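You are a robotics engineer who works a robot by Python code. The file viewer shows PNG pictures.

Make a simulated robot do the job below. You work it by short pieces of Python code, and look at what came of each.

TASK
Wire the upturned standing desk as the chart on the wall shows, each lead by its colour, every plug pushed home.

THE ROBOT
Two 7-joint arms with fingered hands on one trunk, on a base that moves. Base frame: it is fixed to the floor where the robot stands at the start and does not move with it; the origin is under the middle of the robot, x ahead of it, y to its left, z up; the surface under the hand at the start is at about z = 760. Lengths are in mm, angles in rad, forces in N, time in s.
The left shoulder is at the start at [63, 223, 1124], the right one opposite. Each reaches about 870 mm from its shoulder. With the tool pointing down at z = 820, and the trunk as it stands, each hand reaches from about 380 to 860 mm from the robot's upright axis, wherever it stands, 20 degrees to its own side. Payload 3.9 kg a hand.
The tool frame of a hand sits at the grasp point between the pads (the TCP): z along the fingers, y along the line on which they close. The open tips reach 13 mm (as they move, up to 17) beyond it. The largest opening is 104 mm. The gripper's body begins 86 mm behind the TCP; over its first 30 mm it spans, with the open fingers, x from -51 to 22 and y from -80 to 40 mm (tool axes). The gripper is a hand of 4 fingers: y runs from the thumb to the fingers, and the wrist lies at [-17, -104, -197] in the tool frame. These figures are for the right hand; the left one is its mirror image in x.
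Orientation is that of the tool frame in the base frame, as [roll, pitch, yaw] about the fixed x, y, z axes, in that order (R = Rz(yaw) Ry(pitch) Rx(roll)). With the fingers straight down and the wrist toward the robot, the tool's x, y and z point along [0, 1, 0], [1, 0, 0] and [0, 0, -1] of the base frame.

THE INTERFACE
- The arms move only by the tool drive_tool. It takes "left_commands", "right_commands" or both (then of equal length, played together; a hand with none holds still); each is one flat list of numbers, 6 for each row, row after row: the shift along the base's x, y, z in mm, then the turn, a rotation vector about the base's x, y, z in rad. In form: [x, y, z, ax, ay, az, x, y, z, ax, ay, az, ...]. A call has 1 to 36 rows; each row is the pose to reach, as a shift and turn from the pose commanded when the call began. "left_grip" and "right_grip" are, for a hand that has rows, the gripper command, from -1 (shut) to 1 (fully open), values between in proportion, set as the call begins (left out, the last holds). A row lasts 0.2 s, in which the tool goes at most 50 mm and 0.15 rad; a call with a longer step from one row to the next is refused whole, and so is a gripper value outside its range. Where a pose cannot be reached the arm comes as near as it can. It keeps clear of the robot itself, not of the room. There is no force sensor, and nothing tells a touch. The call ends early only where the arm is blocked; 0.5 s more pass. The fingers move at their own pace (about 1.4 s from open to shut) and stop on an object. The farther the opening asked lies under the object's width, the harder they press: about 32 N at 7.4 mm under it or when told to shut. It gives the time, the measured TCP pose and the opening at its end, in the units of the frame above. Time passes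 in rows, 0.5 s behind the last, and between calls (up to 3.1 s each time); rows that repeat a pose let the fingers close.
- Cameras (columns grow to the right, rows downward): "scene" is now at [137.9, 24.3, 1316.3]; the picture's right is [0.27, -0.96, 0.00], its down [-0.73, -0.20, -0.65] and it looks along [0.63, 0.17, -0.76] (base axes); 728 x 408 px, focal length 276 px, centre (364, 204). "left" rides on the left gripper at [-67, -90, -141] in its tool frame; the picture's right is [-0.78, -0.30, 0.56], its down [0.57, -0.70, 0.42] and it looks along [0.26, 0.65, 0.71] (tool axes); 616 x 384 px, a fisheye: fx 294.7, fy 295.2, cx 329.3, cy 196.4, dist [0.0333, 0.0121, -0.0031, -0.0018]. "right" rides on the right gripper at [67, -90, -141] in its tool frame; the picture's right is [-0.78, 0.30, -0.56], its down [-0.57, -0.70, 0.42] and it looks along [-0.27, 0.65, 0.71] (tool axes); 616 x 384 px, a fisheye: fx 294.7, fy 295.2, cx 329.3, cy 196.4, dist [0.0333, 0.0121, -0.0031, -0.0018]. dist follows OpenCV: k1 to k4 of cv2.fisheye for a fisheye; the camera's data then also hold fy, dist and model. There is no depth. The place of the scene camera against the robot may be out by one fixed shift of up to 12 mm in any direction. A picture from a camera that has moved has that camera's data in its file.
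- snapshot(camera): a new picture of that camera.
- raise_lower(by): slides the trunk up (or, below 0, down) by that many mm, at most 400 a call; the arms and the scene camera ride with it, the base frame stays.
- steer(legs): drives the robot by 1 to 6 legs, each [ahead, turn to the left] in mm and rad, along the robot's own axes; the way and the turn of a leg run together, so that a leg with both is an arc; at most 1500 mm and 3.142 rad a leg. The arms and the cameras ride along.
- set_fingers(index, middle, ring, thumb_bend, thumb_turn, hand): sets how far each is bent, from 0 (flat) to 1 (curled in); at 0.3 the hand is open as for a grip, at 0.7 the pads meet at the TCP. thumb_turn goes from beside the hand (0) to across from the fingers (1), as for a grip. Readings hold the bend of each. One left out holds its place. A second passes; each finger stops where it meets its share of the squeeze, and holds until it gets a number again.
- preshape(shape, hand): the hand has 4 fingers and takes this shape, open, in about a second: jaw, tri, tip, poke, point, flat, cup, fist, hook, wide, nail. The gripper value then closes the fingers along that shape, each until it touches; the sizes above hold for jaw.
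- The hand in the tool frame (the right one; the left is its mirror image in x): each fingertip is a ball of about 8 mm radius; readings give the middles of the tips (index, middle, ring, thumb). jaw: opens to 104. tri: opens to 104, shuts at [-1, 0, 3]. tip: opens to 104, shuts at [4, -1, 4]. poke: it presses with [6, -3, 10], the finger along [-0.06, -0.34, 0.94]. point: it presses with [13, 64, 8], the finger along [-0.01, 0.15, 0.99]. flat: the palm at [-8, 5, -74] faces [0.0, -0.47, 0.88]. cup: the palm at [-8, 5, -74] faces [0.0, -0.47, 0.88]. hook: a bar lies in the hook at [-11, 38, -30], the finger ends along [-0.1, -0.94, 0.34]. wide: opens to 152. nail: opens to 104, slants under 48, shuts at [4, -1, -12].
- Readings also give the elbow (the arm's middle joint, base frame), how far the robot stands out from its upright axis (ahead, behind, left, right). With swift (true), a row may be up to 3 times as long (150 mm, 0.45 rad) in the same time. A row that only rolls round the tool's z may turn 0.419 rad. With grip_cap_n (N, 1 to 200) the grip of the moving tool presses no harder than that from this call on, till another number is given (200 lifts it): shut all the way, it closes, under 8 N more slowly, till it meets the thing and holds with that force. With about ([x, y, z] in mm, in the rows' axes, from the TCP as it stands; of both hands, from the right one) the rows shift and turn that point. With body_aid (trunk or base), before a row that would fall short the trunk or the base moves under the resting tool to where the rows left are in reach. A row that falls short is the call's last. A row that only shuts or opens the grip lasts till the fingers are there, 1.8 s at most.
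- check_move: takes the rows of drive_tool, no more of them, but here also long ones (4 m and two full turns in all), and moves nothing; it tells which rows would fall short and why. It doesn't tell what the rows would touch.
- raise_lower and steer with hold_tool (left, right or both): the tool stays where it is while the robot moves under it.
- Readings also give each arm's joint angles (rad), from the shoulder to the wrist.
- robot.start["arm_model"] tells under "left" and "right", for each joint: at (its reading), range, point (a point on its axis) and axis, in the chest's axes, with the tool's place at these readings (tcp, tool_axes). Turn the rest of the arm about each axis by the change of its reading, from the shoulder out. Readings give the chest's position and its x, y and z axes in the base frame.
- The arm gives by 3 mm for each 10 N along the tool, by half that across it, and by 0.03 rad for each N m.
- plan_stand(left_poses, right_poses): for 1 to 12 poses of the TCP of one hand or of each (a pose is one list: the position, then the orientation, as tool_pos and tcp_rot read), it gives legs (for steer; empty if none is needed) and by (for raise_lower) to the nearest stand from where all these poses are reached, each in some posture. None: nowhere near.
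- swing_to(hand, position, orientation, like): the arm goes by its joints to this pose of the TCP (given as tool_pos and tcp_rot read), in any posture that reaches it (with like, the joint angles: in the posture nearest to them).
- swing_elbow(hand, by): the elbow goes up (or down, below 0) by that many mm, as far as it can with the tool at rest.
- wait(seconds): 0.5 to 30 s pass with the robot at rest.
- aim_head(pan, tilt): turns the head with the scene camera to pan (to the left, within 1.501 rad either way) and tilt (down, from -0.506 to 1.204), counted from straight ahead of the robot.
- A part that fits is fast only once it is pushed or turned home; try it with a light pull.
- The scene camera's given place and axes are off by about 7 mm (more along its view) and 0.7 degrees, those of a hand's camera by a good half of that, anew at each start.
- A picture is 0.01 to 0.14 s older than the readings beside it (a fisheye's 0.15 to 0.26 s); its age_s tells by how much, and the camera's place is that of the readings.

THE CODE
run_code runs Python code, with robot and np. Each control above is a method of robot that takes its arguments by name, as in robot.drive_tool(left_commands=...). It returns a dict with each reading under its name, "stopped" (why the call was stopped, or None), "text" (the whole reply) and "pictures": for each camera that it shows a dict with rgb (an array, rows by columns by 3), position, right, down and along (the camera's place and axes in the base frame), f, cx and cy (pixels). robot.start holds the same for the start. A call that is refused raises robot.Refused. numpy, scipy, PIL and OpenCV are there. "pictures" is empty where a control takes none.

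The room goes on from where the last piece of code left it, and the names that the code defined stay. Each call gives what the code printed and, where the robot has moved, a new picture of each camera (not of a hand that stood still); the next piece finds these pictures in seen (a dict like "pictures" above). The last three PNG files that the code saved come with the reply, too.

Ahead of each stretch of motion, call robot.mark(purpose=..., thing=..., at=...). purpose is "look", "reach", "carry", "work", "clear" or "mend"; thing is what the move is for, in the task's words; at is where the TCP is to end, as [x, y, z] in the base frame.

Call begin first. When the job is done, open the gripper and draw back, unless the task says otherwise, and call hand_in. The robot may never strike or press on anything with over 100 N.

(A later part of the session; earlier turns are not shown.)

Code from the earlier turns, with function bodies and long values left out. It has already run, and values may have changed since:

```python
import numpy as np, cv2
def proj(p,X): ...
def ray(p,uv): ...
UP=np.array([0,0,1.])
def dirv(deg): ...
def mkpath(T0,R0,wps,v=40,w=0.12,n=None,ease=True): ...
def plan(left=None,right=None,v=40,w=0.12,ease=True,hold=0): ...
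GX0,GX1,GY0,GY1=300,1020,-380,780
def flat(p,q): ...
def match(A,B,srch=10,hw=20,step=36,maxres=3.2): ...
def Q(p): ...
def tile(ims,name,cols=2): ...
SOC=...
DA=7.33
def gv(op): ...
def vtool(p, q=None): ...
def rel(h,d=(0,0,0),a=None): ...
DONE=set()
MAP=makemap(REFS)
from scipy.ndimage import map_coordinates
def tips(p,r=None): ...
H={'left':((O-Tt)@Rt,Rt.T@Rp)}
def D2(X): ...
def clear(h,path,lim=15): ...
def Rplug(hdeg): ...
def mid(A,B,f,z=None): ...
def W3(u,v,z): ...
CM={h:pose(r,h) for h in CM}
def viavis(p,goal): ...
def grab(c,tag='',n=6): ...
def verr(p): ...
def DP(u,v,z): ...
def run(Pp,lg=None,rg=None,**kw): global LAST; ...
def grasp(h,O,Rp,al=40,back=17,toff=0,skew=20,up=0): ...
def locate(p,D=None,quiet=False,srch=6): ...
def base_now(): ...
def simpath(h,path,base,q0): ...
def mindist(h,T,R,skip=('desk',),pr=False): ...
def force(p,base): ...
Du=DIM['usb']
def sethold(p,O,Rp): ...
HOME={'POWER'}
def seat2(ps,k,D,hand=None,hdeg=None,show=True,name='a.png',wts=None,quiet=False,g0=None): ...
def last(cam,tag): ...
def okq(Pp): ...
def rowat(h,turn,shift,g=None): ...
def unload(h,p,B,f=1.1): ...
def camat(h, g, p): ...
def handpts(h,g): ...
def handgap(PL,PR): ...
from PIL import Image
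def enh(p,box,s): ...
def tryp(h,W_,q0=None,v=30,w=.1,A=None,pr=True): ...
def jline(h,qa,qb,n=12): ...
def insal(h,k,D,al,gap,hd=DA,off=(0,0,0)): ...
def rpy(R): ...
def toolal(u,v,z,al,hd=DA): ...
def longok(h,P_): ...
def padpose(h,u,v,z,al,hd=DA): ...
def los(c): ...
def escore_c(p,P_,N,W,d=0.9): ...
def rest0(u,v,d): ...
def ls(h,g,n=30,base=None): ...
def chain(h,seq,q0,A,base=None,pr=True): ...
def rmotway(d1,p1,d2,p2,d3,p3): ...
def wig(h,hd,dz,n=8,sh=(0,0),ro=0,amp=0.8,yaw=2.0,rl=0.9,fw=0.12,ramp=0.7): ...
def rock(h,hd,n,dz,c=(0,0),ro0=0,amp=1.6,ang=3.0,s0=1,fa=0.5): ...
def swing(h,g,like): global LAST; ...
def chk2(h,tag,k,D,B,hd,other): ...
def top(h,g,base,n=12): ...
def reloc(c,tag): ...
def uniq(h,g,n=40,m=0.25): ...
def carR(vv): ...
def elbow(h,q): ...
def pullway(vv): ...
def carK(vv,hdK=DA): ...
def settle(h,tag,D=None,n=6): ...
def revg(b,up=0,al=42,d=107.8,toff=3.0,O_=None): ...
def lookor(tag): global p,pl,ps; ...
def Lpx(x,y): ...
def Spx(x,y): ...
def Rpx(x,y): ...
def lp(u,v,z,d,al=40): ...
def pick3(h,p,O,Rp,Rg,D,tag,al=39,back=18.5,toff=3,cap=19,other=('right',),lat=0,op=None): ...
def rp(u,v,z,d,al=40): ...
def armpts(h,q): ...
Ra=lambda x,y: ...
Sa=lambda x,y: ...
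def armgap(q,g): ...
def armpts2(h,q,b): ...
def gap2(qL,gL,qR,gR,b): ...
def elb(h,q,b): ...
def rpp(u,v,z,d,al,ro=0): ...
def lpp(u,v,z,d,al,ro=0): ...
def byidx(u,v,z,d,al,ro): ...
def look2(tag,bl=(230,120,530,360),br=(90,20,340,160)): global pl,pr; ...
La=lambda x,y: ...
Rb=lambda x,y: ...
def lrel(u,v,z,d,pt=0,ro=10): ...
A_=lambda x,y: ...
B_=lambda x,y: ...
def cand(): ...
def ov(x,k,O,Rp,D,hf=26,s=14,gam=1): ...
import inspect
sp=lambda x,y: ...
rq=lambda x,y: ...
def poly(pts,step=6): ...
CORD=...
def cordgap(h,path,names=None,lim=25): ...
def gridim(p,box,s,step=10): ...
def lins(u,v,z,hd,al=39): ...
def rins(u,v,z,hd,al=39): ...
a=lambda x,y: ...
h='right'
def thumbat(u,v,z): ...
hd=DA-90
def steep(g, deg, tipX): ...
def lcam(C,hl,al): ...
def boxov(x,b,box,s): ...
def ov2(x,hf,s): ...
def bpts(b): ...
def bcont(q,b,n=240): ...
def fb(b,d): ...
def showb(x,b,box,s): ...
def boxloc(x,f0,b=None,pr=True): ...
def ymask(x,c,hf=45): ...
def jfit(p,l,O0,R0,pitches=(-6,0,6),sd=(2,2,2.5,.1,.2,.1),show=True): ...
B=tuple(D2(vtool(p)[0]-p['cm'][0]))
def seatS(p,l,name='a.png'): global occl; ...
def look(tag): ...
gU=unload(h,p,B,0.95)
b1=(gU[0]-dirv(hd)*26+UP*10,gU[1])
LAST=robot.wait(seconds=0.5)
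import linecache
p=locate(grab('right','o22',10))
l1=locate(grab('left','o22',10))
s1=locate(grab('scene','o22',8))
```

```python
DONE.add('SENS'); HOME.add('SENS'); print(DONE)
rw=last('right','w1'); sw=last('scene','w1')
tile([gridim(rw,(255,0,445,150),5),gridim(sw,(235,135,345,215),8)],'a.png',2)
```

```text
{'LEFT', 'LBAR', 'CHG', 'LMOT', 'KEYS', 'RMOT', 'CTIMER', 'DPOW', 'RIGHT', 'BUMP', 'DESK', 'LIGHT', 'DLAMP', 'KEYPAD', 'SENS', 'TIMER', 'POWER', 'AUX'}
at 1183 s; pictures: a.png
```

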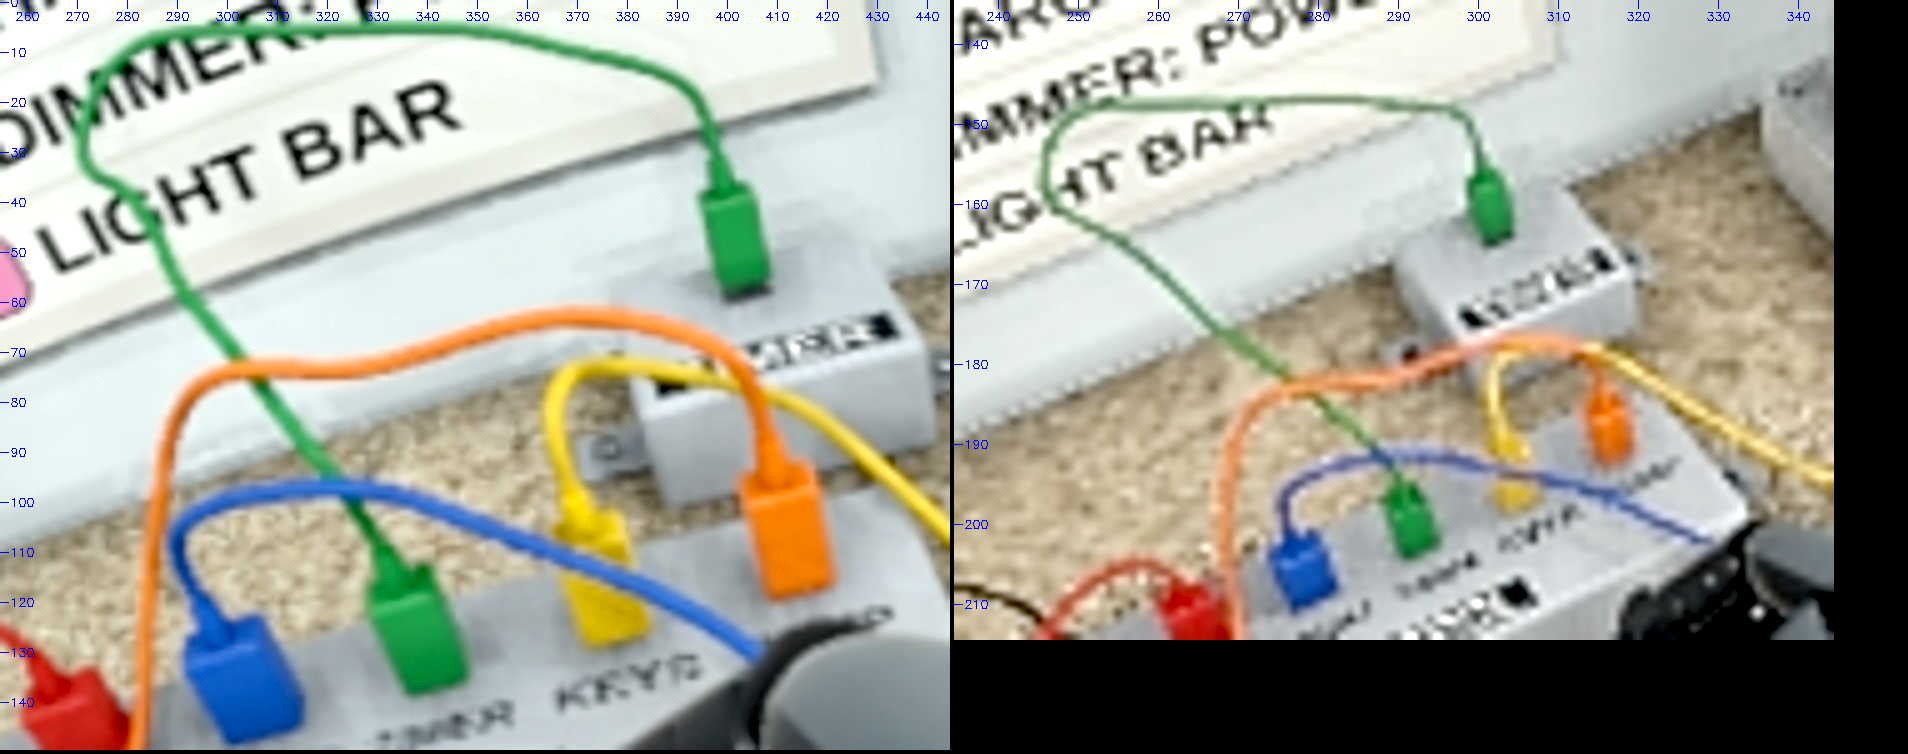

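```python
def colmask(x,col):
    hsv=cv2.cvtColor(x['rgb'],cv2.COLOR_RGB2HSV).astype(int); H_,S_,V_=hsv[...,0],hsv[...,1],hsv[...,2]
    lo,hi={'green':(55,85),'orange':(7,15),'yellow':(20,30),'blue':(103,122)}[col]
    return (H_>=lo)&(H_<=hi)&(S_>(70 if col=='green' else 150))&(V_>40)
from scipy.ndimage import distance_transform_edt as edt
def lift(ref,pix,views,col,zr=(765,1080)):
    out=[]; dts=[(Q(v),edt(~colmask(v,col))) for v in views]; q=Q(ref)
    for uv in pix:
        d=ray(q,np.array(uv,float)); t=np.arange(150,900,1.5); P=q['position']+t[:,None]*d; ok=(P[:,2]>zr[0])&(P[:,2]<zr[1])&(P@dirv(DA)<1015); P=P[ok]; c=np.zeros(len(P)); n=np.zeros(len(P))
        for qq,dt in dts:
            u=proj(qq,P); ins=(u[:,0]>0)&(u[:,0]<dt.shape[1]-1)&(u[:,1]>0)&(u[:,1]<dt.shape[0]-1); dd=np.minimum(map_coordinates(dt,[u[:,1],u[:,0]],order=1,mode='nearest'),5); c+=np.where(ins,dd,3.5)
        i=c.argmin(); out.append(D2(P[i])); print(np.round(uv),D2(P[i]).round(),c[i].round(1))
    return out
a=lambda x,y:(255+x/5-.5,y/5-.5)
views=[sw,last('left','w1'),last('right','o8'),last('left','o8'),last('left','o9'),last('right','w3'),last('right','r0'),last('scene','o2')]
gp=lift(rw,[a(370,530),a(310,450),a(220,335),a(165,265),a(130,200),a(85,150),a(110,65),a(200,30),a(350,28),a(500,38),a(630,65),a(700,105),a(715,160)],views,'green')
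```

```text
Traceback (most recent call last):
  File "code719", line 15, in <module>
    views=[sw,last('left','w1'),last('right','o8'),last('left','o8'),last('left','o9'),last('right','w3'),last('right','r0'),last('scene','o2')]
                                                                                                                             ~~~~^^^^^^^^^^^^^^
  File "code157", line 36, in last
    def last(cam,tag): return [x for x in FR if x['cam']==cam and x['tag']==tag and 'fn' in x][-1]
                              ~~~~~~~~~~~~~~~~~~~~~~~~~~~~~~~~~~~~~~~~~~~~~~~~~~~~~~~~~~~~~~~~^^^^
IndexError: list index out of range
at 1183 s; pictures: none, as the robot has not moved
```

```python
views=[sw,last('left','w1'),last('right','o8'),last('left','o8'),last('left','o9'),last('right','w3'),last('right','r0'),last('scene','o4')]
gp=lift(rw,[a(370,530),a(310,450),a(220,335),a(165,265),a(130,200),a(85,150),a(110,65),a(200,30),a(350,28),a(500,38),a(630,65),a(700,105),a(715,160)],views,'green')
yp=lift(rw,[a(565,480),a(555,400),a(610,362),a(720,385),a(820,425),a(900,490)],views,'yellow')
bp=lift(rw,[a(200,600),a(178,535),a(250,493),a(370,490),a(520,545),a(680,615)],views,'blue')
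Image.fromarray(gridim(last('left','o9'),(420,130,616,330),6)).save('a.png')
```

```text
[328. 106.] [837. -19. 841.] 15.4
[316.  90.] [845. -12. 859.] 24.5
[298.  66.] [881.   4. 875.] 23.8
[288.  52.] [910.  17. 885.] 27.0
[280.  40.] [944.  27. 892.] 27.1
[272.  30.] [972.  40. 902.] 19.6
[276.  12.] [985.  26. 918.] 17.1
[294.   6.] [986.   0. 918.] 21.9
[324.   5.] [978. -37. 905.] 18.5
[354.   7.] [980. -73. 889.] 26.2
[380.  12.] [ 976. -104.  873.] 27.0
[394.  20.] [ 974. -119.  857.] 26.8
[398.  32.] [ 971. -118.  842.] 14.0
[368.  96.] [837. -60. 839.] 14.6
[366.  80.] [843. -63. 855.] 29.1
[376.  72.] [852. -76. 855.] 31.1
[398.  76.] [863. -97. 836.] 28.1
[418.  84.] [ 867. -118.  817.] 19.0
[434.  98.] [ 861. -133.  798.] 24.7
[294. 120.] [837.  22. 837.] 15.8
[290. 106.] [835.  19. 856.] 25.0
[304.  98.] [843.   3. 855.] 25.0
[328.  98.] [827. -24. 857.] 25.0
[358. 108.] [817. -50. 841.] 22.1
[390. 122.] [803. -76. 825.] 25.9
at 1183 s; pictures: a.png
```

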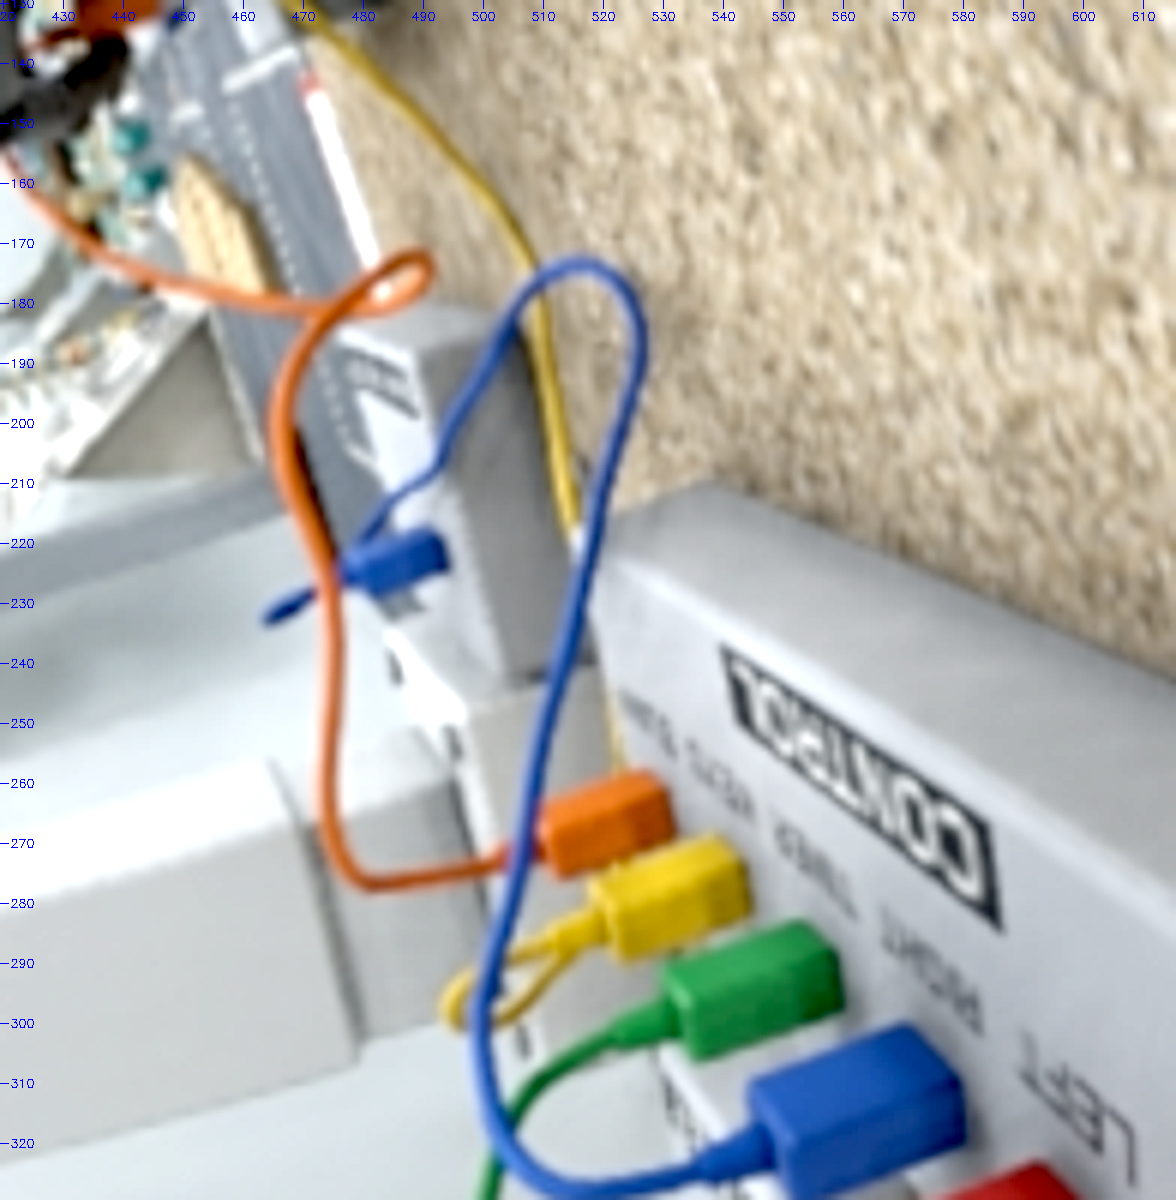

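```python
CORD['green']=poly([(837,-19,830)]+[tuple(x) for x in gp]+[(972,-118,830)])
CORD['yellow']=poly([(837,-61,830)]+[tuple(x) for x in yp]+[(800,-185,768),(720,-225,768),(600,-265,815),(520,-290,860),(467,-293,865)])
CORD['blue']=poly([(837,23,830)]+[tuple(x) for x in bp]+[(796,-101,813),(738,-152,779),(790,-250,810),(810,-283,865),(817,-283,830)])
CORD['orange']=poly([(837,-103,830),(836,-103,862),(815,-100,872),(770,-100,850),(730,-120,815),(725,-170,795),(720,-240,830),(690,-285,870),(645,-305,872),(636,-308,830)])
h='left'; k='TIMER'; D=Du; bs=base_now(); qL=np.array(LAST['left_joint angles']); DONE.discard('TIMER')
On=SOC[k]+UP*5.5
for al in (44,50,56):
  for hd_ in (DA-5,DA,DA+5):
    g=grasp(h,On,Rplug(hd_),al,21,1.5,19); gS=(g[0]-UP*10,g[1]); X,r=handpts(h,gS)
    q,fail,mm,worst=simpath(h,mkpath(*CM[h],[(g[0]+W3(-70,10,70),g[1]),g,gS],30,.1),bs,qL)
    print(al,round(hd_),mindist(h,*gS),'cam',D2(X[0]).round(),len(fail),round(mm,2),q.round(2),end=' '); cordgap(h,[gS],('green','yellow','blue','orange','black','red'),20)
```

```text
44 2 (8.3, 'cam', 'plug CTIMER') cam [802. -27. 853.] 0 0.67 [ 0.98  0.54 -1.25  0.7  -0.52 -0.09  1.1 ] cords left {'blue': (-1, 'cam', 0), 'green': (-5, 'tcp', 0)}
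44 7 (12.3, 'thIP', 'TIMER') cam [794. -42. 853.] 0 0.72 [ 1.01  0.54 -1.34  0.75 -0.33 -0.23  1.03] cords left {'blue': (2, 'wrist', 0), 'green': (-5, 'tcp', 0)}
44 12 (12.3, 'thIP', 'TIMER') cam [788. -58. 853.] 0 0.73 [ 1.01  0.51 -1.32  0.77 -0.23 -0.35  0.94] cords left {'orange': (19, 'cam', 0), 'blue': (2, 'wrist', 0), 'green': (-5, 'tcp', 0), 'yellow': (17, 'wrist', 0)}
50 2 (14.7, 'thIP', 'TIMER') cam [807. -27. 871.] 0 0.65 [ 1.11  0.57 -1.52  0.68 -0.28 -0.03  1.2 ] cords left {'blue': (1, 'cam', 0), 'green': (-5, 'tcp', 0)}
50 7 (14.7, 'thIP', 'TIMER') cam [799. -42. 871.] 0 0.72 [ 1.13  0.57 -1.59  0.76 -0.06 -0.18  1.07] cords left {'blue': (9, 'cam', 0), 'green': (-5, 'tcp', 0)}
50 12 (14.7, 'thIP', 'TIMER') cam [793. -57. 871.] 0 0.75 [ 1.12  0.55 -1.53  0.79  0.05 -0.31  0.95] cords left {'orange': (20, 'cam', 0), 'blue': (15, 'wrist', 0), 'green': (-5, 'tcp', 0)}
56 2 (17.1, 'thIP', 'TIMER') cam [813. -28. 889.] 0 0.47 [ 1.2   0.55 -1.73  0.6  -0.18  0.09  1.36] cords left {'blue': (11, 'cam', 0), 'green': (-5, 'tcp', 0)}
56 7 (17.1, 'thIP', 'TIMER') cam [806. -42. 889.] 0 0.6 [ 1.26  0.57 -1.86  0.72  0.15 -0.07  1.2 ] cords left {'blue': (18, 'cam', 0), 'green': (-5, 'tcp', 0)}
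56 12 (17.1, 'thIP', 'TIMER') cam [800. -57. 889.] 0 0.75 [ 1.24  0.56 -1.78  0.78  0.33 -0.23  0.99] cords left {'green': (-5, 'tcp', 0)}
at 1183 s; pictures: none, as the robot has not moved
```

```python
hd=DA; goal=grasp(h,On,Rplug(hd),52,21,1.5,19); Xs,rs=handpts(h,goal); Xs,rs=Xs[:-1],np.minimum(rs[:-1],55)
gH=(goal[0]+W3(-20,0,16)+W3(1,0.7,-1.9),goal[1]); 
mL=mid(CM['left'],gH,.55,950); mL=(mL[0]+W3(0,10,0),mL[1]); aL=(gH[0]+W3(-35,0,45),gH[1])
PL=mkpath(*CM['left'],[mL,aL,gH],28,.11); q,fail,mm,worst=simpath('left',PL,bs,qL); print(len(PL),fail,mm,worst,q.round(2)); clear('left',PL,15); cordgap('left',PL,('green','yellow','blue','orange','black','red'),20)
pr=last('right','o22')
def rcam(C,hl,al): g=rins(0,0,0,hl,al); q=camat('right',g,pr); return (g[0]+DP(*C)-q['position'],g[1])
bR=rel('right',W3(-8,22,28)); cR=rel('right',W3(-15,35,95))
for C,hl,al in (((590,-290,910),10,10),((570,-260,910),0,15),((610,-260,915),-5,10),((560,-200,905),-15,20)):
    gV=rcam(C,hl,al); q=camat('right',gV,pr); X=SOC[k]+UP*8
    PR=mkpath(*CM['right'],[bR,cR,gV],28,.12); n=max(len(PR),len(PL)); PR_=PR+[PR[-1]]*(n-len(PR)); PL_=PL+[PL[-1]]*(n-len(PL))
    qq,fail,mm,worst=simpath('right',PR,bs,np.array(LAST['right_joint angles']))
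    print(C,hl,'tcp',D2(gV[0]).round(),'px',proj(q,X).round(),proj(q,SOC['RMOT']).round(),proj(q,SOC['POWER']).round(),'los',round(los(q['position'])),'gap',handgap(PL_,PR_),len(PR),fail,round(mm,2),qq.round(2)); clear('right',PR[2:],30); cordgap('right',PR[2:],None,25)
```

```text
16 [] 0.5770468255194323 91.54852499352103 [ 1.32  0.69 -1.88  0.96 -0.05 -0.22  1.37]
clear left []
cords left {'green': (4, 'tcp', 15)}
(590, -290, 910) 10 tcp [ 742. -200.  975.] px [151. 227.] [ 48. 317.] [211.  57.] los 25 gap 72 20 [] 0.18 [ 1.77  0.72 -2.38  1.2  -1.82 -1.09  2.61]
clear right []
cords right {}
(570, -260, 910) 0 tcp [ 740. -199.  961.] px [183. 211.] [ 91. 319.] [231.  36.] los 27 gap 71 19 [] 0.23 [ 1.78  0.79 -2.34  1.36 -1.69 -0.87  2.49]
clear right []
cords right {}
(610, -260, 915) -5 tcp [ 780. -213.  980.] px [163. 163.] [ 44. 275.] [231. -23.] los 26 gap 72 18 [] 0.23 [ 1.76  0.71 -2.33  1.25 -1.54 -0.88  2.4 ]
clear right []
cords right {}
(560, -200, 905) -15 tcp [ 744. -186.  942.] px [215. 186.] [137. 322.] [249.  -3.] los 27 gap 70 17 [] 0.31 [ 1.71  0.82 -2.23  1.52 -1.25 -0.67  2.07]
clear right []
cords right {}
at 1183 s; pictures: none, as the robot has not moved
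```

```python
gV=rcam((570,-255,910),-3,15)
PR=mkpath(*CM['right'],[bR,cR,gV],28,.12); n=max(len(PR),len(PL)); PR_=PR+[PR[-1]]*(n-len(PR)); PL_=mkpath(*CM['left'],[mL,aL,gH],28,.11,n)
ok=okq({'left':PL_,'right':PR_}); print(ok,handgap(PL_,PR_)); assert ok is True and handgap(PL_,PR_)>40
robot.mark(purpose='reach',thing='green plug in TIMER, not yet home',at=[float(x) for x in goal[0]])
run({'left':PL_,'right':PR_},lg=gv(26)); LAST=robot.wait(seconds=0.5)
p=settle(h,'t1',None,10); r1=locate(grab('right','t1',10)); s1=locate(grab('scene','t1',8))
O,Rp,gap,lean=seat2([p,r1],k,D,h,hd,wts=[1,.7]); print([(D2(q)-D2(SOC[k])).round(1) for q in tips(p,p['r'])[::3]])
```

```text
True 71
left pos [959.3   4.4 845.3] err [-0.17 -0.7   1.19] rot err mrad [ 2. -3.  2.] open 29.8 idx [-9.1 20.   4.3] thumb [  0.3 -21.7   3.1] elbow [604.4, 337.0, 1123.5] q [1.299, 0.688, -1.833, 0.977, 0.014, -0.248, 1.258] chest z 1164.0
right pos [ 762.1 -106.3  960.7] err [-0.8  -0.03 -0.54] rot err mrad [-1.  7.  4.] open 26.8 idx [ 9.  20.   3.5] thumb [ -0.3 -23.    3. ] elbow [332.4, -263.1, 1244.8] q [1.716, 0.857, -2.215, 1.391, -1.73, -0.766, 2.447] chest z 1164.0
locate left 25 med px 0.15 0 dev [-0.4 -1.2  0.6 -0.5  0.8  0.3] sd [0.27 0.33 0.22]
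vis-cmd (u,v,z) [-0.85 -1.16  3.  ] rot mrad [ 1.5 -0.2  4.8]
locate right 78 med px 0.07 0 dev [-0.5 -1.9 -1.3 -0.6 -1.8  0.9] sd [0.1  0.14 0.19]
locate scene 509 med px 0.07 0 dev [-0.8  3.1  0.3  1.9  0.5  1.1] sd [0.32 0.28 0.22]
TIMER t1 GAP 5.22 offset [0.02 0.02] lean [ 0.97  1.75 -0.38] score 56
[array([-19.9, -22.1,  44.5]), array([-23.8,  20.4,  41.7])]
at 1188 s; pictures: scene, right, left, a.png
```

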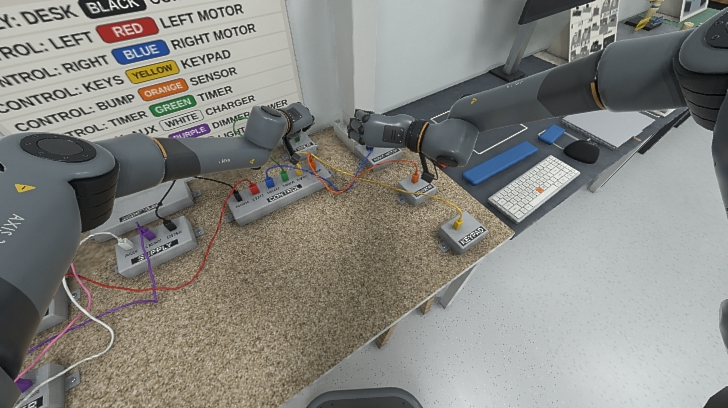

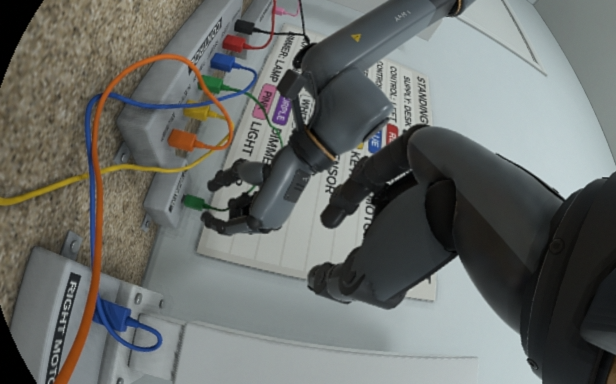

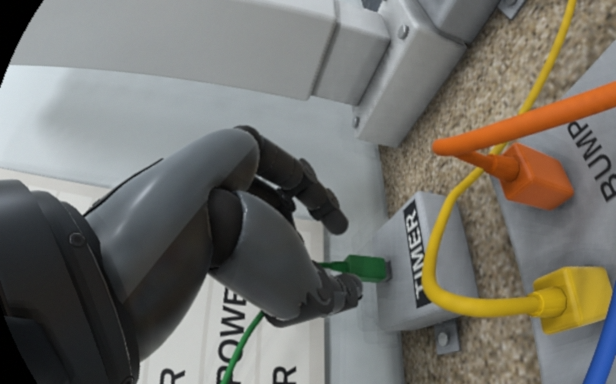

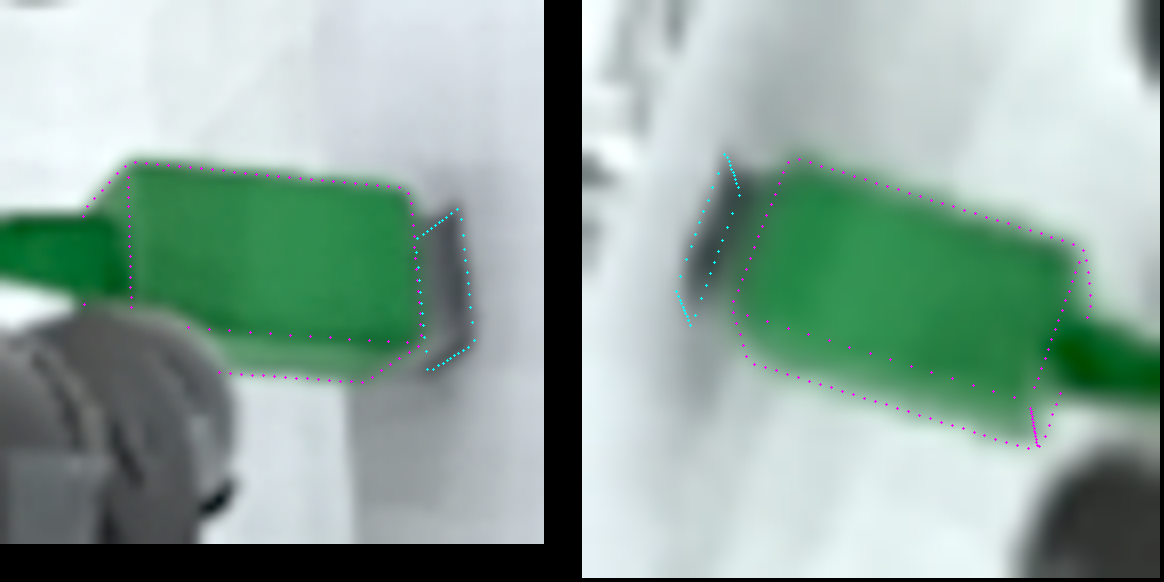

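```python
B=tuple(D2(vtool(p)[0]-p['cm'][0])); B=(-0.9,-0.9,2.4)
goal=grasp(h,O,Rplug(hd),52,21.2,1.0,19); g=viavis(p,goal); print(D2(g[0]-CM[h][0]))
P_=mkpath(*CM[h],[(g[0]+W3(-4,0,6),g[1]),g],6,.03); assert okq({h:P_}) is True
run({h:P_},lg=gv(24)); run({h:[g]},lg=-1,grip_cap_n=9); run({h:[g]},lg=-1,grip_cap_n=27)
H[h]=((O-goal[0])@goal[1],goal[1].T@Rplug(hd))
p=settle(h,'t2',D,10); r1=locate(grab('right','t2',10),quiet=True)
O,Rp,gap,lean=seat2([p,r1],k,D,h,hd,wts=[1,.7]); print([((t-O)@Rp).round(1) for t in tips(p,p['r'])[::3]],[(D2(q)-D2(SOC[k])).round(1) for q in tips(p,p['r'])[::3]])
```

```text
[ 20.63   0.34 -17.18]
left pos [979.7   7.1 828. ] err [-0.19 -0.97  1.07] rot err mrad [ 5. -1. -0.] open 21.9 idx [-8.  18.3  4. ] thumb [  0.7 -21.3   3. ] elbow [595.2, 318.3, 1095.1] q [1.223, 0.588, -1.758, 0.754, -0.026, -0.129, 1.227] chest z 1164.0
left pos [979.7   7.1 827.9] err [-0.19 -0.97  0.97] rot err mrad [ 4. -2.  2.] open 6.7 idx [-8.4 11.7  5.2] thumb [  0.7 -13.6   2.9] elbow [595.2, 318.3, 1095.1] q [1.222, 0.588, -1.756, 0.754, -0.028, -0.131, 1.227] chest z 1164.0
left pos [979.6   5.9 827.3] err [-0.29 -2.17  0.37] rot err mrad [1. 2. 1.] open 6.0 idx [-8.4 11.7  5.2] thumb [  2.5 -12.6   2.9] elbow [594.6, 314.5, 1095.9] q [1.22, 0.586, -1.754, 0.754, -0.03, -0.131, 1.229] chest z 1164.0
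locate left 22 med px 0.14 {} dev [ 0.7 -0.2  0.7  0.2  1.1 -1.5] sd [0.24 0.24 0.22]
vis-cmd (u,v,z) [-0.75 -2.3   1.94] rot mrad [2.9 1.6 0.3]
TIMER t2 GAP 5.44 offset [-0.02 -0.08] lean [ 2.52  2.09 -0.37] score 52
[array([-19.3,  13.6,   1.2]), array([-20.9, -13.1,   0.3])] [array([ -0.3, -14.9,  24.2]), array([ 0.8, 11.7, 26.8])]
at 1192 s; pictures: scene, left, a.png
```

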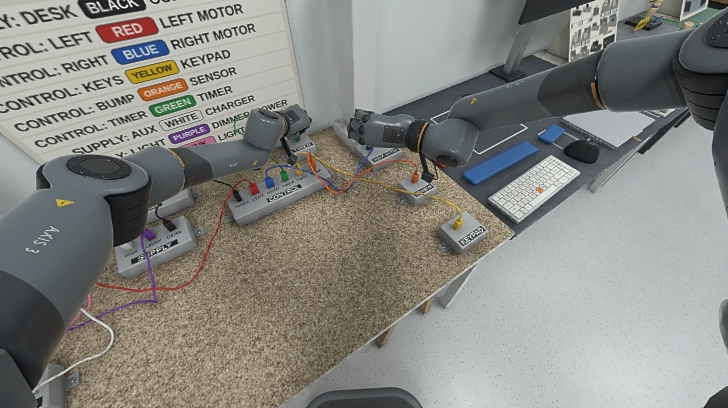

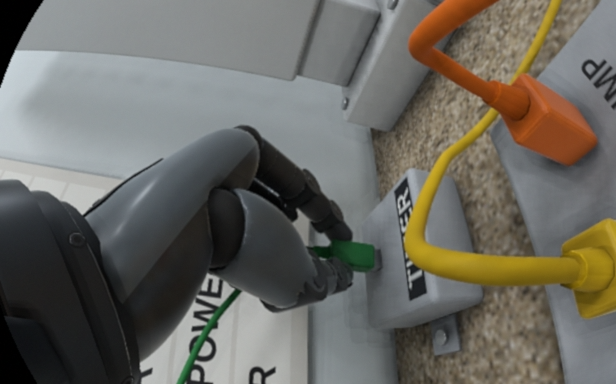

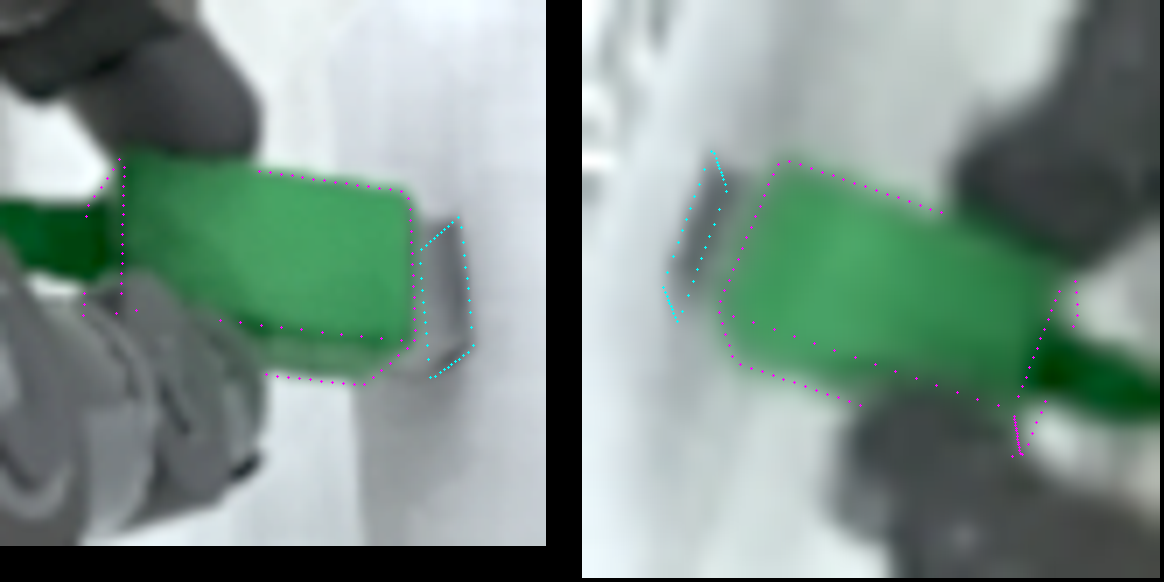

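```python
sethold(p,O,Rp)
robot.mark(purpose='work',thing='push the green plug home in TIMER',at=[float(x) for x in CM[h][0]-UP*5.4])
g=CM[h]; pre=[rowat(h,(-1,0,0),(-0.4,1.6,-1.5),g),rowat(h,(-2,0,0),(0.3,2.8,-4.2),g),rowat(h,(-3,0,0),(0.9,3.9,-6.8),g)]
CM[h]=pre[-1]; rows=pre+rock(h,hd,5,2.5,c=(0,0.2),ro0=0,amp=1.5,ang=2.6,fa=0.9); CM[h]=g
assert okq({h:rows}) is True
run({h:rows}); LAST=robot.wait(seconds=0.5)
def lookT(tag):
    global p,r1,O,Rp,gap,lean
    p=settle(h,tag,D,10); force(p,B); r1=locate(grab('right',tag,10),quiet=True)
    O,Rp,gap,lean=seat2([p,r1],k,D,h,hd,wts=[1,.8]); print([((t-O)@Rp).round(1) for t in tips(p,p['r'])[::3]],[(D2(q)-D2(SOC[k])).round(1) for q in tips(p,p['r'])[::3]],'lean fwd/left',np.round([lean[1],-lean[0]],1))
lookT('t3')
```

```text
left pos [978.6   9.7 823.6] err [-1.62 -2.83  5.98] rot err mrad [-10.  -1.   3.] open 5.4 idx [-7.9 13.4  5.2] thumb [ 4.3 -8.5  0.5] elbow [587.0, 327.0, 1068.0] q [1.11, 0.578, -1.529, 0.717, -0.22, -0.101, 1.239] chest z 1163.3
locate left 15 med px 0.11 {} dev [ 0.2 -0.7  0.2  1.3  1.4 -1.5] sd [0.27 0.25 0.25]
vis-cmd (u,v,z) [-2.55 -4.37  8.27] rot mrad [-6.   0.9  4.3]
give [-1.65 -3.47  5.87] force on hand (u,v,z) [ -0. -24.  25.]
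TIMER t3 GAP 5.11 offset [ 0.01 -0.03] lean [3.32 2.07 0.32] score 52
[array([-18.4,  12.7,   1.4]), array([-21.3, -12.6,   0.3])] [array([ -0.3, -14.3,  22.8]), array([ 0.7, 10.8, 27.1])] lean fwd/left [ 2.1 -3.3]
at 1196 s; pictures: scene, left, a.png
```

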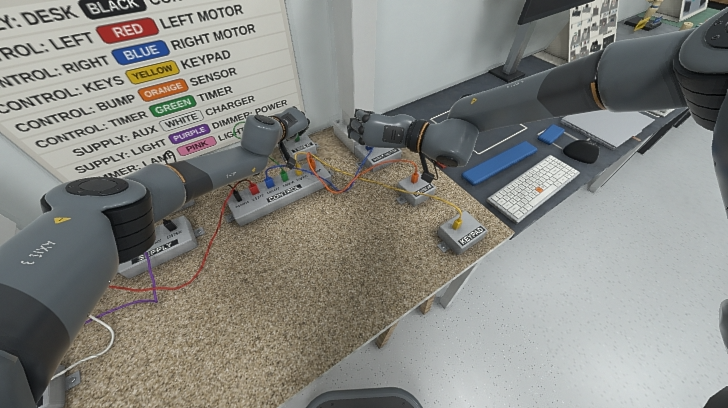

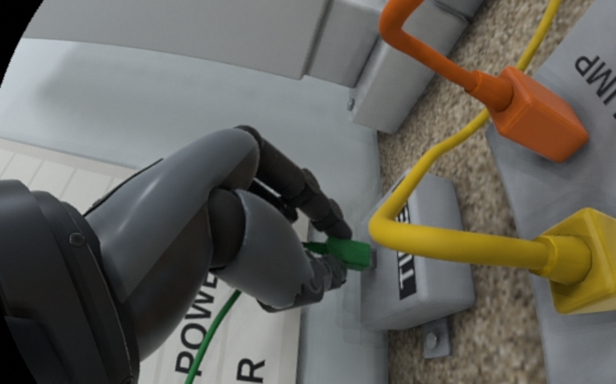

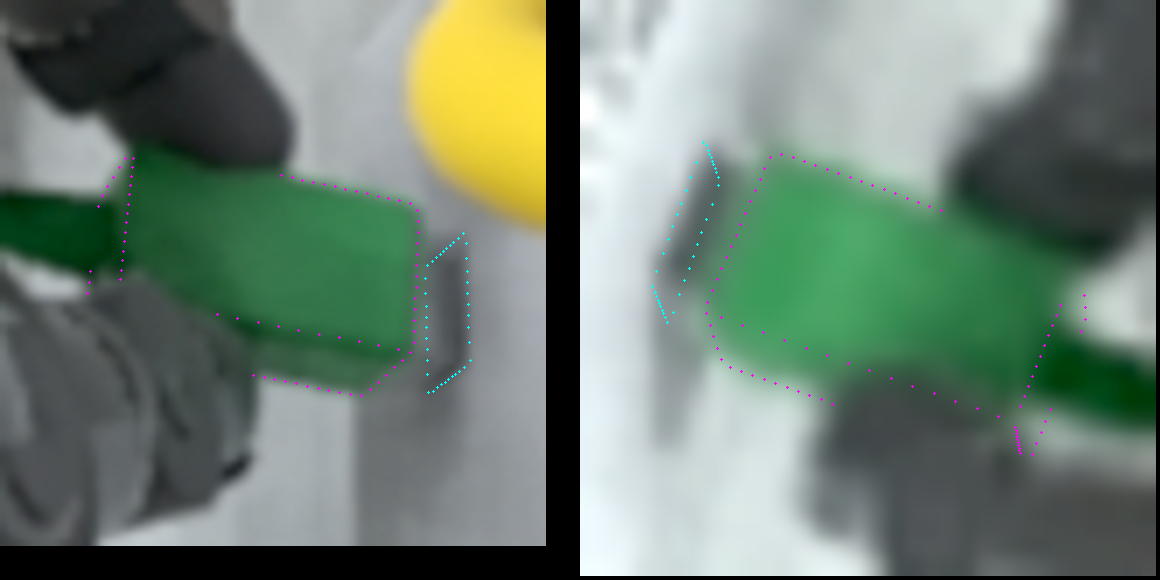

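```python
run({h:rock(h,hd,6,3.0,c=(-0.6,2.4),ro0=0,amp=1.6,ang=2.6,fa=0.9)}); LAST=robot.wait(seconds=0.5)
lookT('t4')
```

```text
left pos [978.4  10.2 821.9] err [-0.92 -4.64  7.28] rot err mrad [-10.  -4.   7.] open 5.3 idx [-7.9 13.4  5.2] thumb [ 6.5 -6.8  1.1] elbow [585.9, 328.2, 1065.5] q [1.1, 0.581, -1.511, 0.719, -0.271, -0.103, 1.276] chest z 1163.3
locate left 12 med px 0.07 {} dev [-1.2 -0.2  0.2 -0.1  1.1 -0.8] sd [0.29 0.25 0.27]
vis-cmd (u,v,z) [-2.52 -5.35  9.19] rot mrad [-11.2  -2.5   6.2]
give [-1.62 -4.45  6.79] force on hand (u,v,z) [  1. -31.  30.]
TIMER t4 GAP 4.36 offset [-0.01 -0.06] lean [ 1.59  0.9  -0.21] score 51
[array([-16.8,  12.2,   1.2]), array([-21.6, -12.3,  -2.1])] [array([ -0.9, -12.9,  20.8]), array([ 2.6, 11.4, 26.2])] lean fwd/left [ 0.9 -1.6]
at 1199 s; pictures: scene, a.png
```

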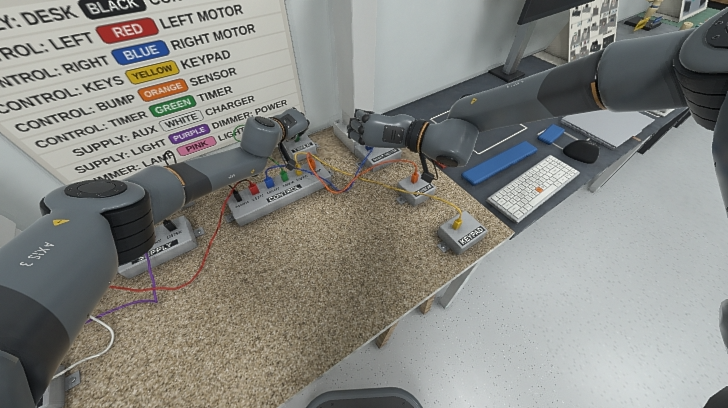

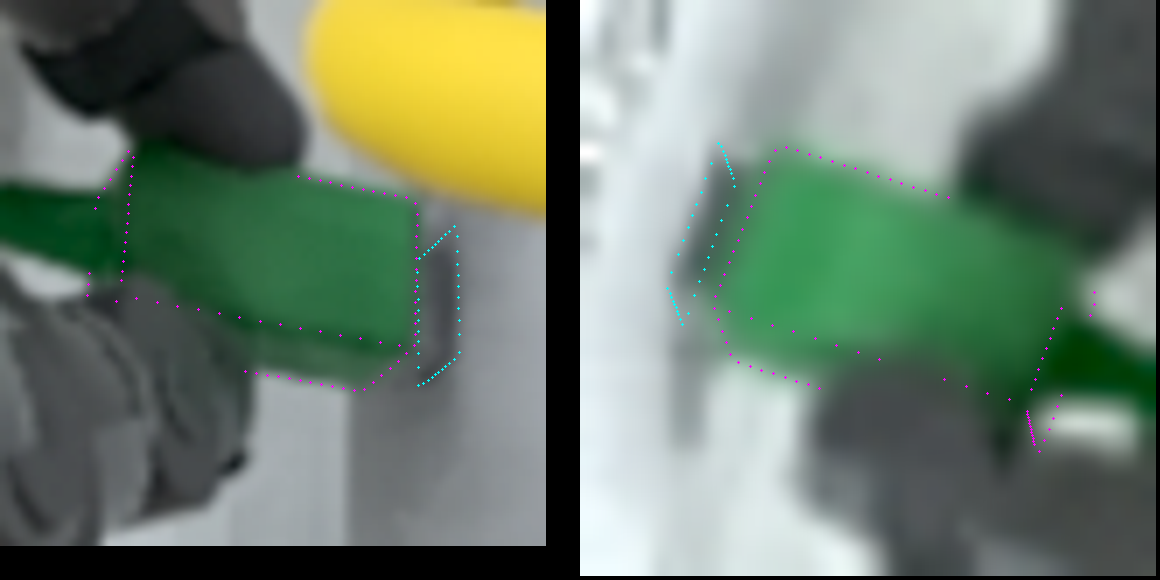

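```python
run({h:rock(h,hd,6,3.0,c=(-0.2,1.8),ro0=0,amp=1.7,ang=2.8,fa=1.0)}); LAST=robot.wait(seconds=0.5)
lookT('t5')
```

```text
left pos [979.3  10.6 820.1] err [ 0.41 -6.    8.48] rot err mrad [-6. -4. -0.] open 5.2 idx [-8.3 14.1  5.1] thumb [ 5.4 -6.5  0.5] elbow [583.8, 324.3, 1068.4] q [1.096, 0.578, -1.508, 0.698, -0.323, -0.079, 1.319] chest z 1163.3
locate left 12 med px 0.14 {} dev [-0.3 -0.1  0.1 -0.1  0.7 -0.8] sd [0.28 0.24 0.26]
vis-cmd (u,v,z) [-1.86 -6.06  9.96] rot mrad [-7.9 -1.3 -1.5]
give [-0.96 -5.16  7.56] force on hand (u,v,z) [  6. -36.  34.]
TIMER t5 GAP 2.96 offset [0.   0.01] lean [3.52 2.43 0.23] score 50
[array([-16.3,  11.2,   1.8]), array([-20.3, -13.5,  -0.8])] [array([ -0.7, -12.6,  18.6]), array([ 2. , 11.8, 24. ])] lean fwd/left [ 2.4 -3.5]
at 1203 s; pictures: scene, a.png
```

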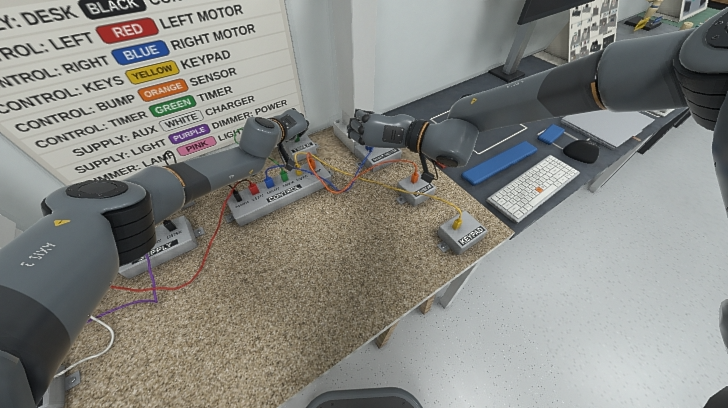

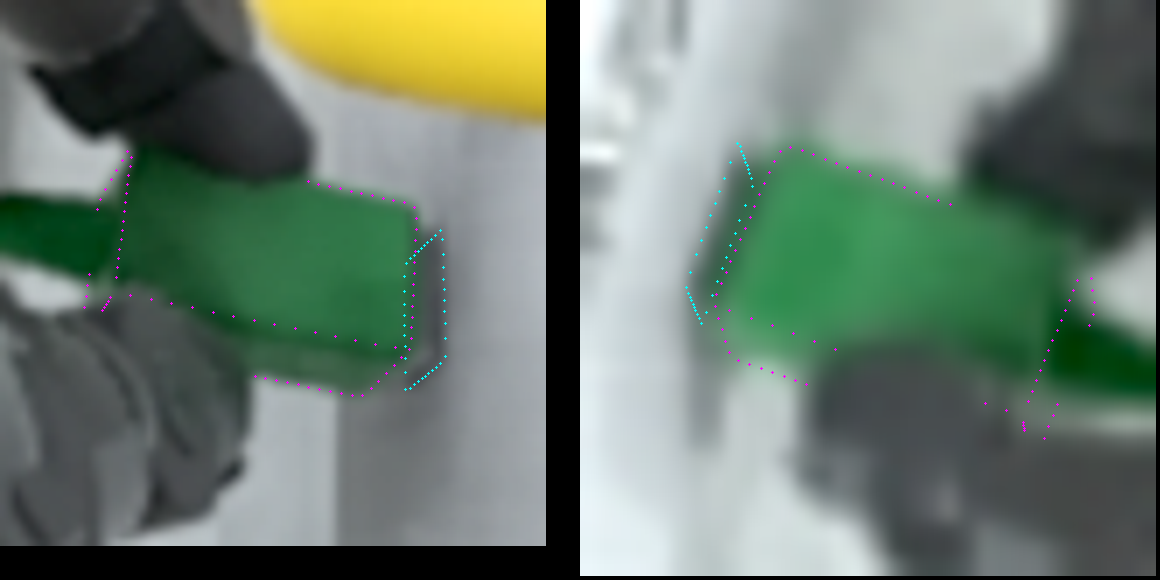

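```python
run({h:rock(h,hd,6,2.6,c=(-0.8,1.8),ro0=0,amp=1.7,ang=2.8,fa=1.0)}); LAST=robot.wait(seconds=0.5)
lookT('t6')
```

```text
left pos [978.3  12.  817.7] err [ 0.43 -6.28  8.68] rot err mrad [-14.  -6.  -1.] open 3.8 idx [-8.3 14.1  5.1] thumb [ 5.5 -4.8  0.1] elbow [581.7, 329.8, 1058.6] q [1.052, 0.569, -1.421, 0.719, -0.232, -0.101, 1.145] chest z 1165.5
locate left 11 med px 0.17 {} dev [ 0.4  0.   0.1 -0.9  0.6 -0.4] sd [0.28 0.25 0.27]
vis-cmd (u,v,z) [-1.72 -6.56  9.52] rot mrad [-15.2  -2.4  -1.1]
give [-0.82 -5.66  7.12] force on hand (u,v,z) [  6. -39.  33.]
TIMER t6 GAP 0.53 offset [-0.01 -0.02] lean [ 1.83  0.11 -0.42] score 53
[array([-15.5,  10.6,   1.3]), array([-20.8, -12.5,  -1.4])] [array([ -1.4, -11.3,  15.6]), array([ 1.5, 11.6, 21.7])] lean fwd/left [ 0.1 -1.8]
at 1207 s; pictures: scene, left, a.png
```

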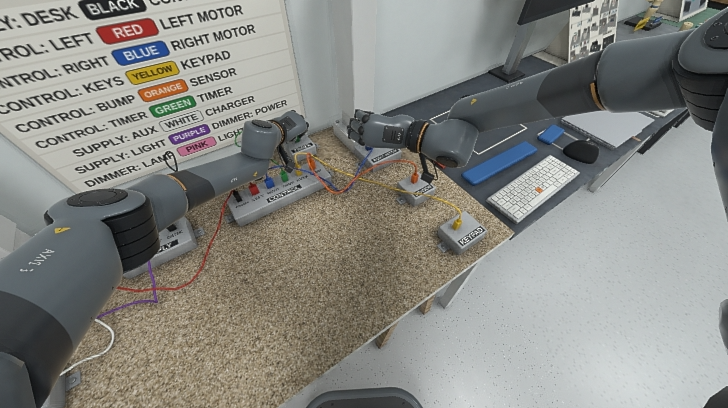

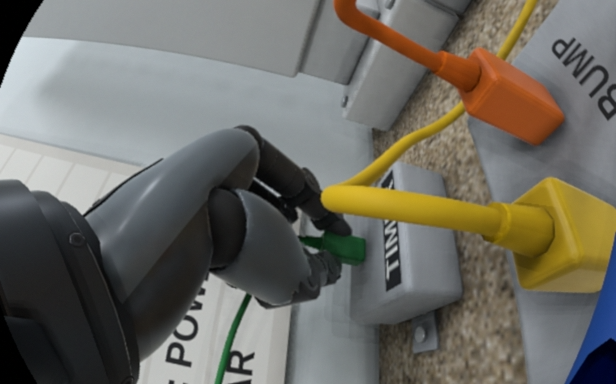

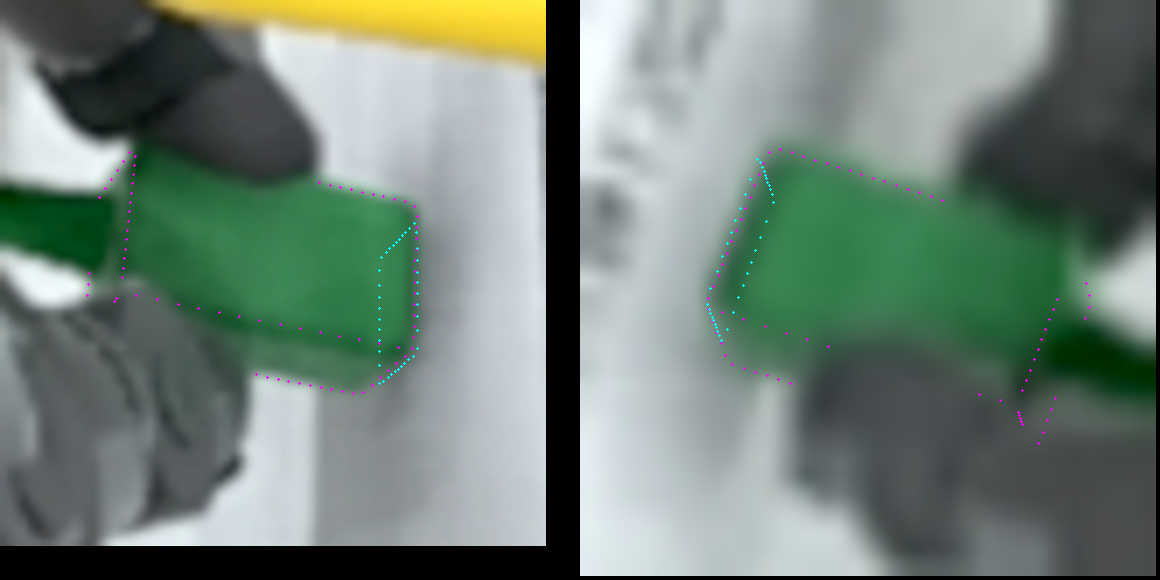

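```python
run({h:rock(h,hd,3,1.2,c=(0,0.6),ro0=0,amp=1.5,ang=2.4,fa=1.0)}); LAST=robot.wait(seconds=0.5)
lookT('t7')
```

```text
left pos [976.6  13.5 816.8] err [-1.19 -5.37  8.98] rot err mrad [-13.  -6.  -0.] open 3.7 idx [-8.3 14.1  5.1] thumb [ 5.5 -4.8  0.1] elbow [581.6, 329.4, 1057.9] q [1.052, 0.565, -1.422, 0.709, -0.253, -0.094, 1.164] chest z 1165.5
locate left 12 med px 0.13 {} dev [-0.2 -0.3  0.5 -0.4  0.2 -1.5] sd [0.27 0.24 0.26]
vis-cmd (u,v,z) [-1.34 -6.28 10.01] rot mrad [-14.2  -1.5  -0.8]
give [-0.44 -5.38  7.61] force on hand (u,v,z) [  9. -38.  36.]
TIMER t7 GAP 0.06 offset [0.02 0.03] lean [0.98 2.1  0.05] score 53
[array([-15. ,  10.1,   1.8]), array([-20.8, -12.9,  -0.9])] [array([ -1. , -10.5,  14.9]), array([ 1.9, 12.5, 21. ])] lean fwd/left [ 2.1 -1. ]
at 1209 s; pictures: scene, a.png
```

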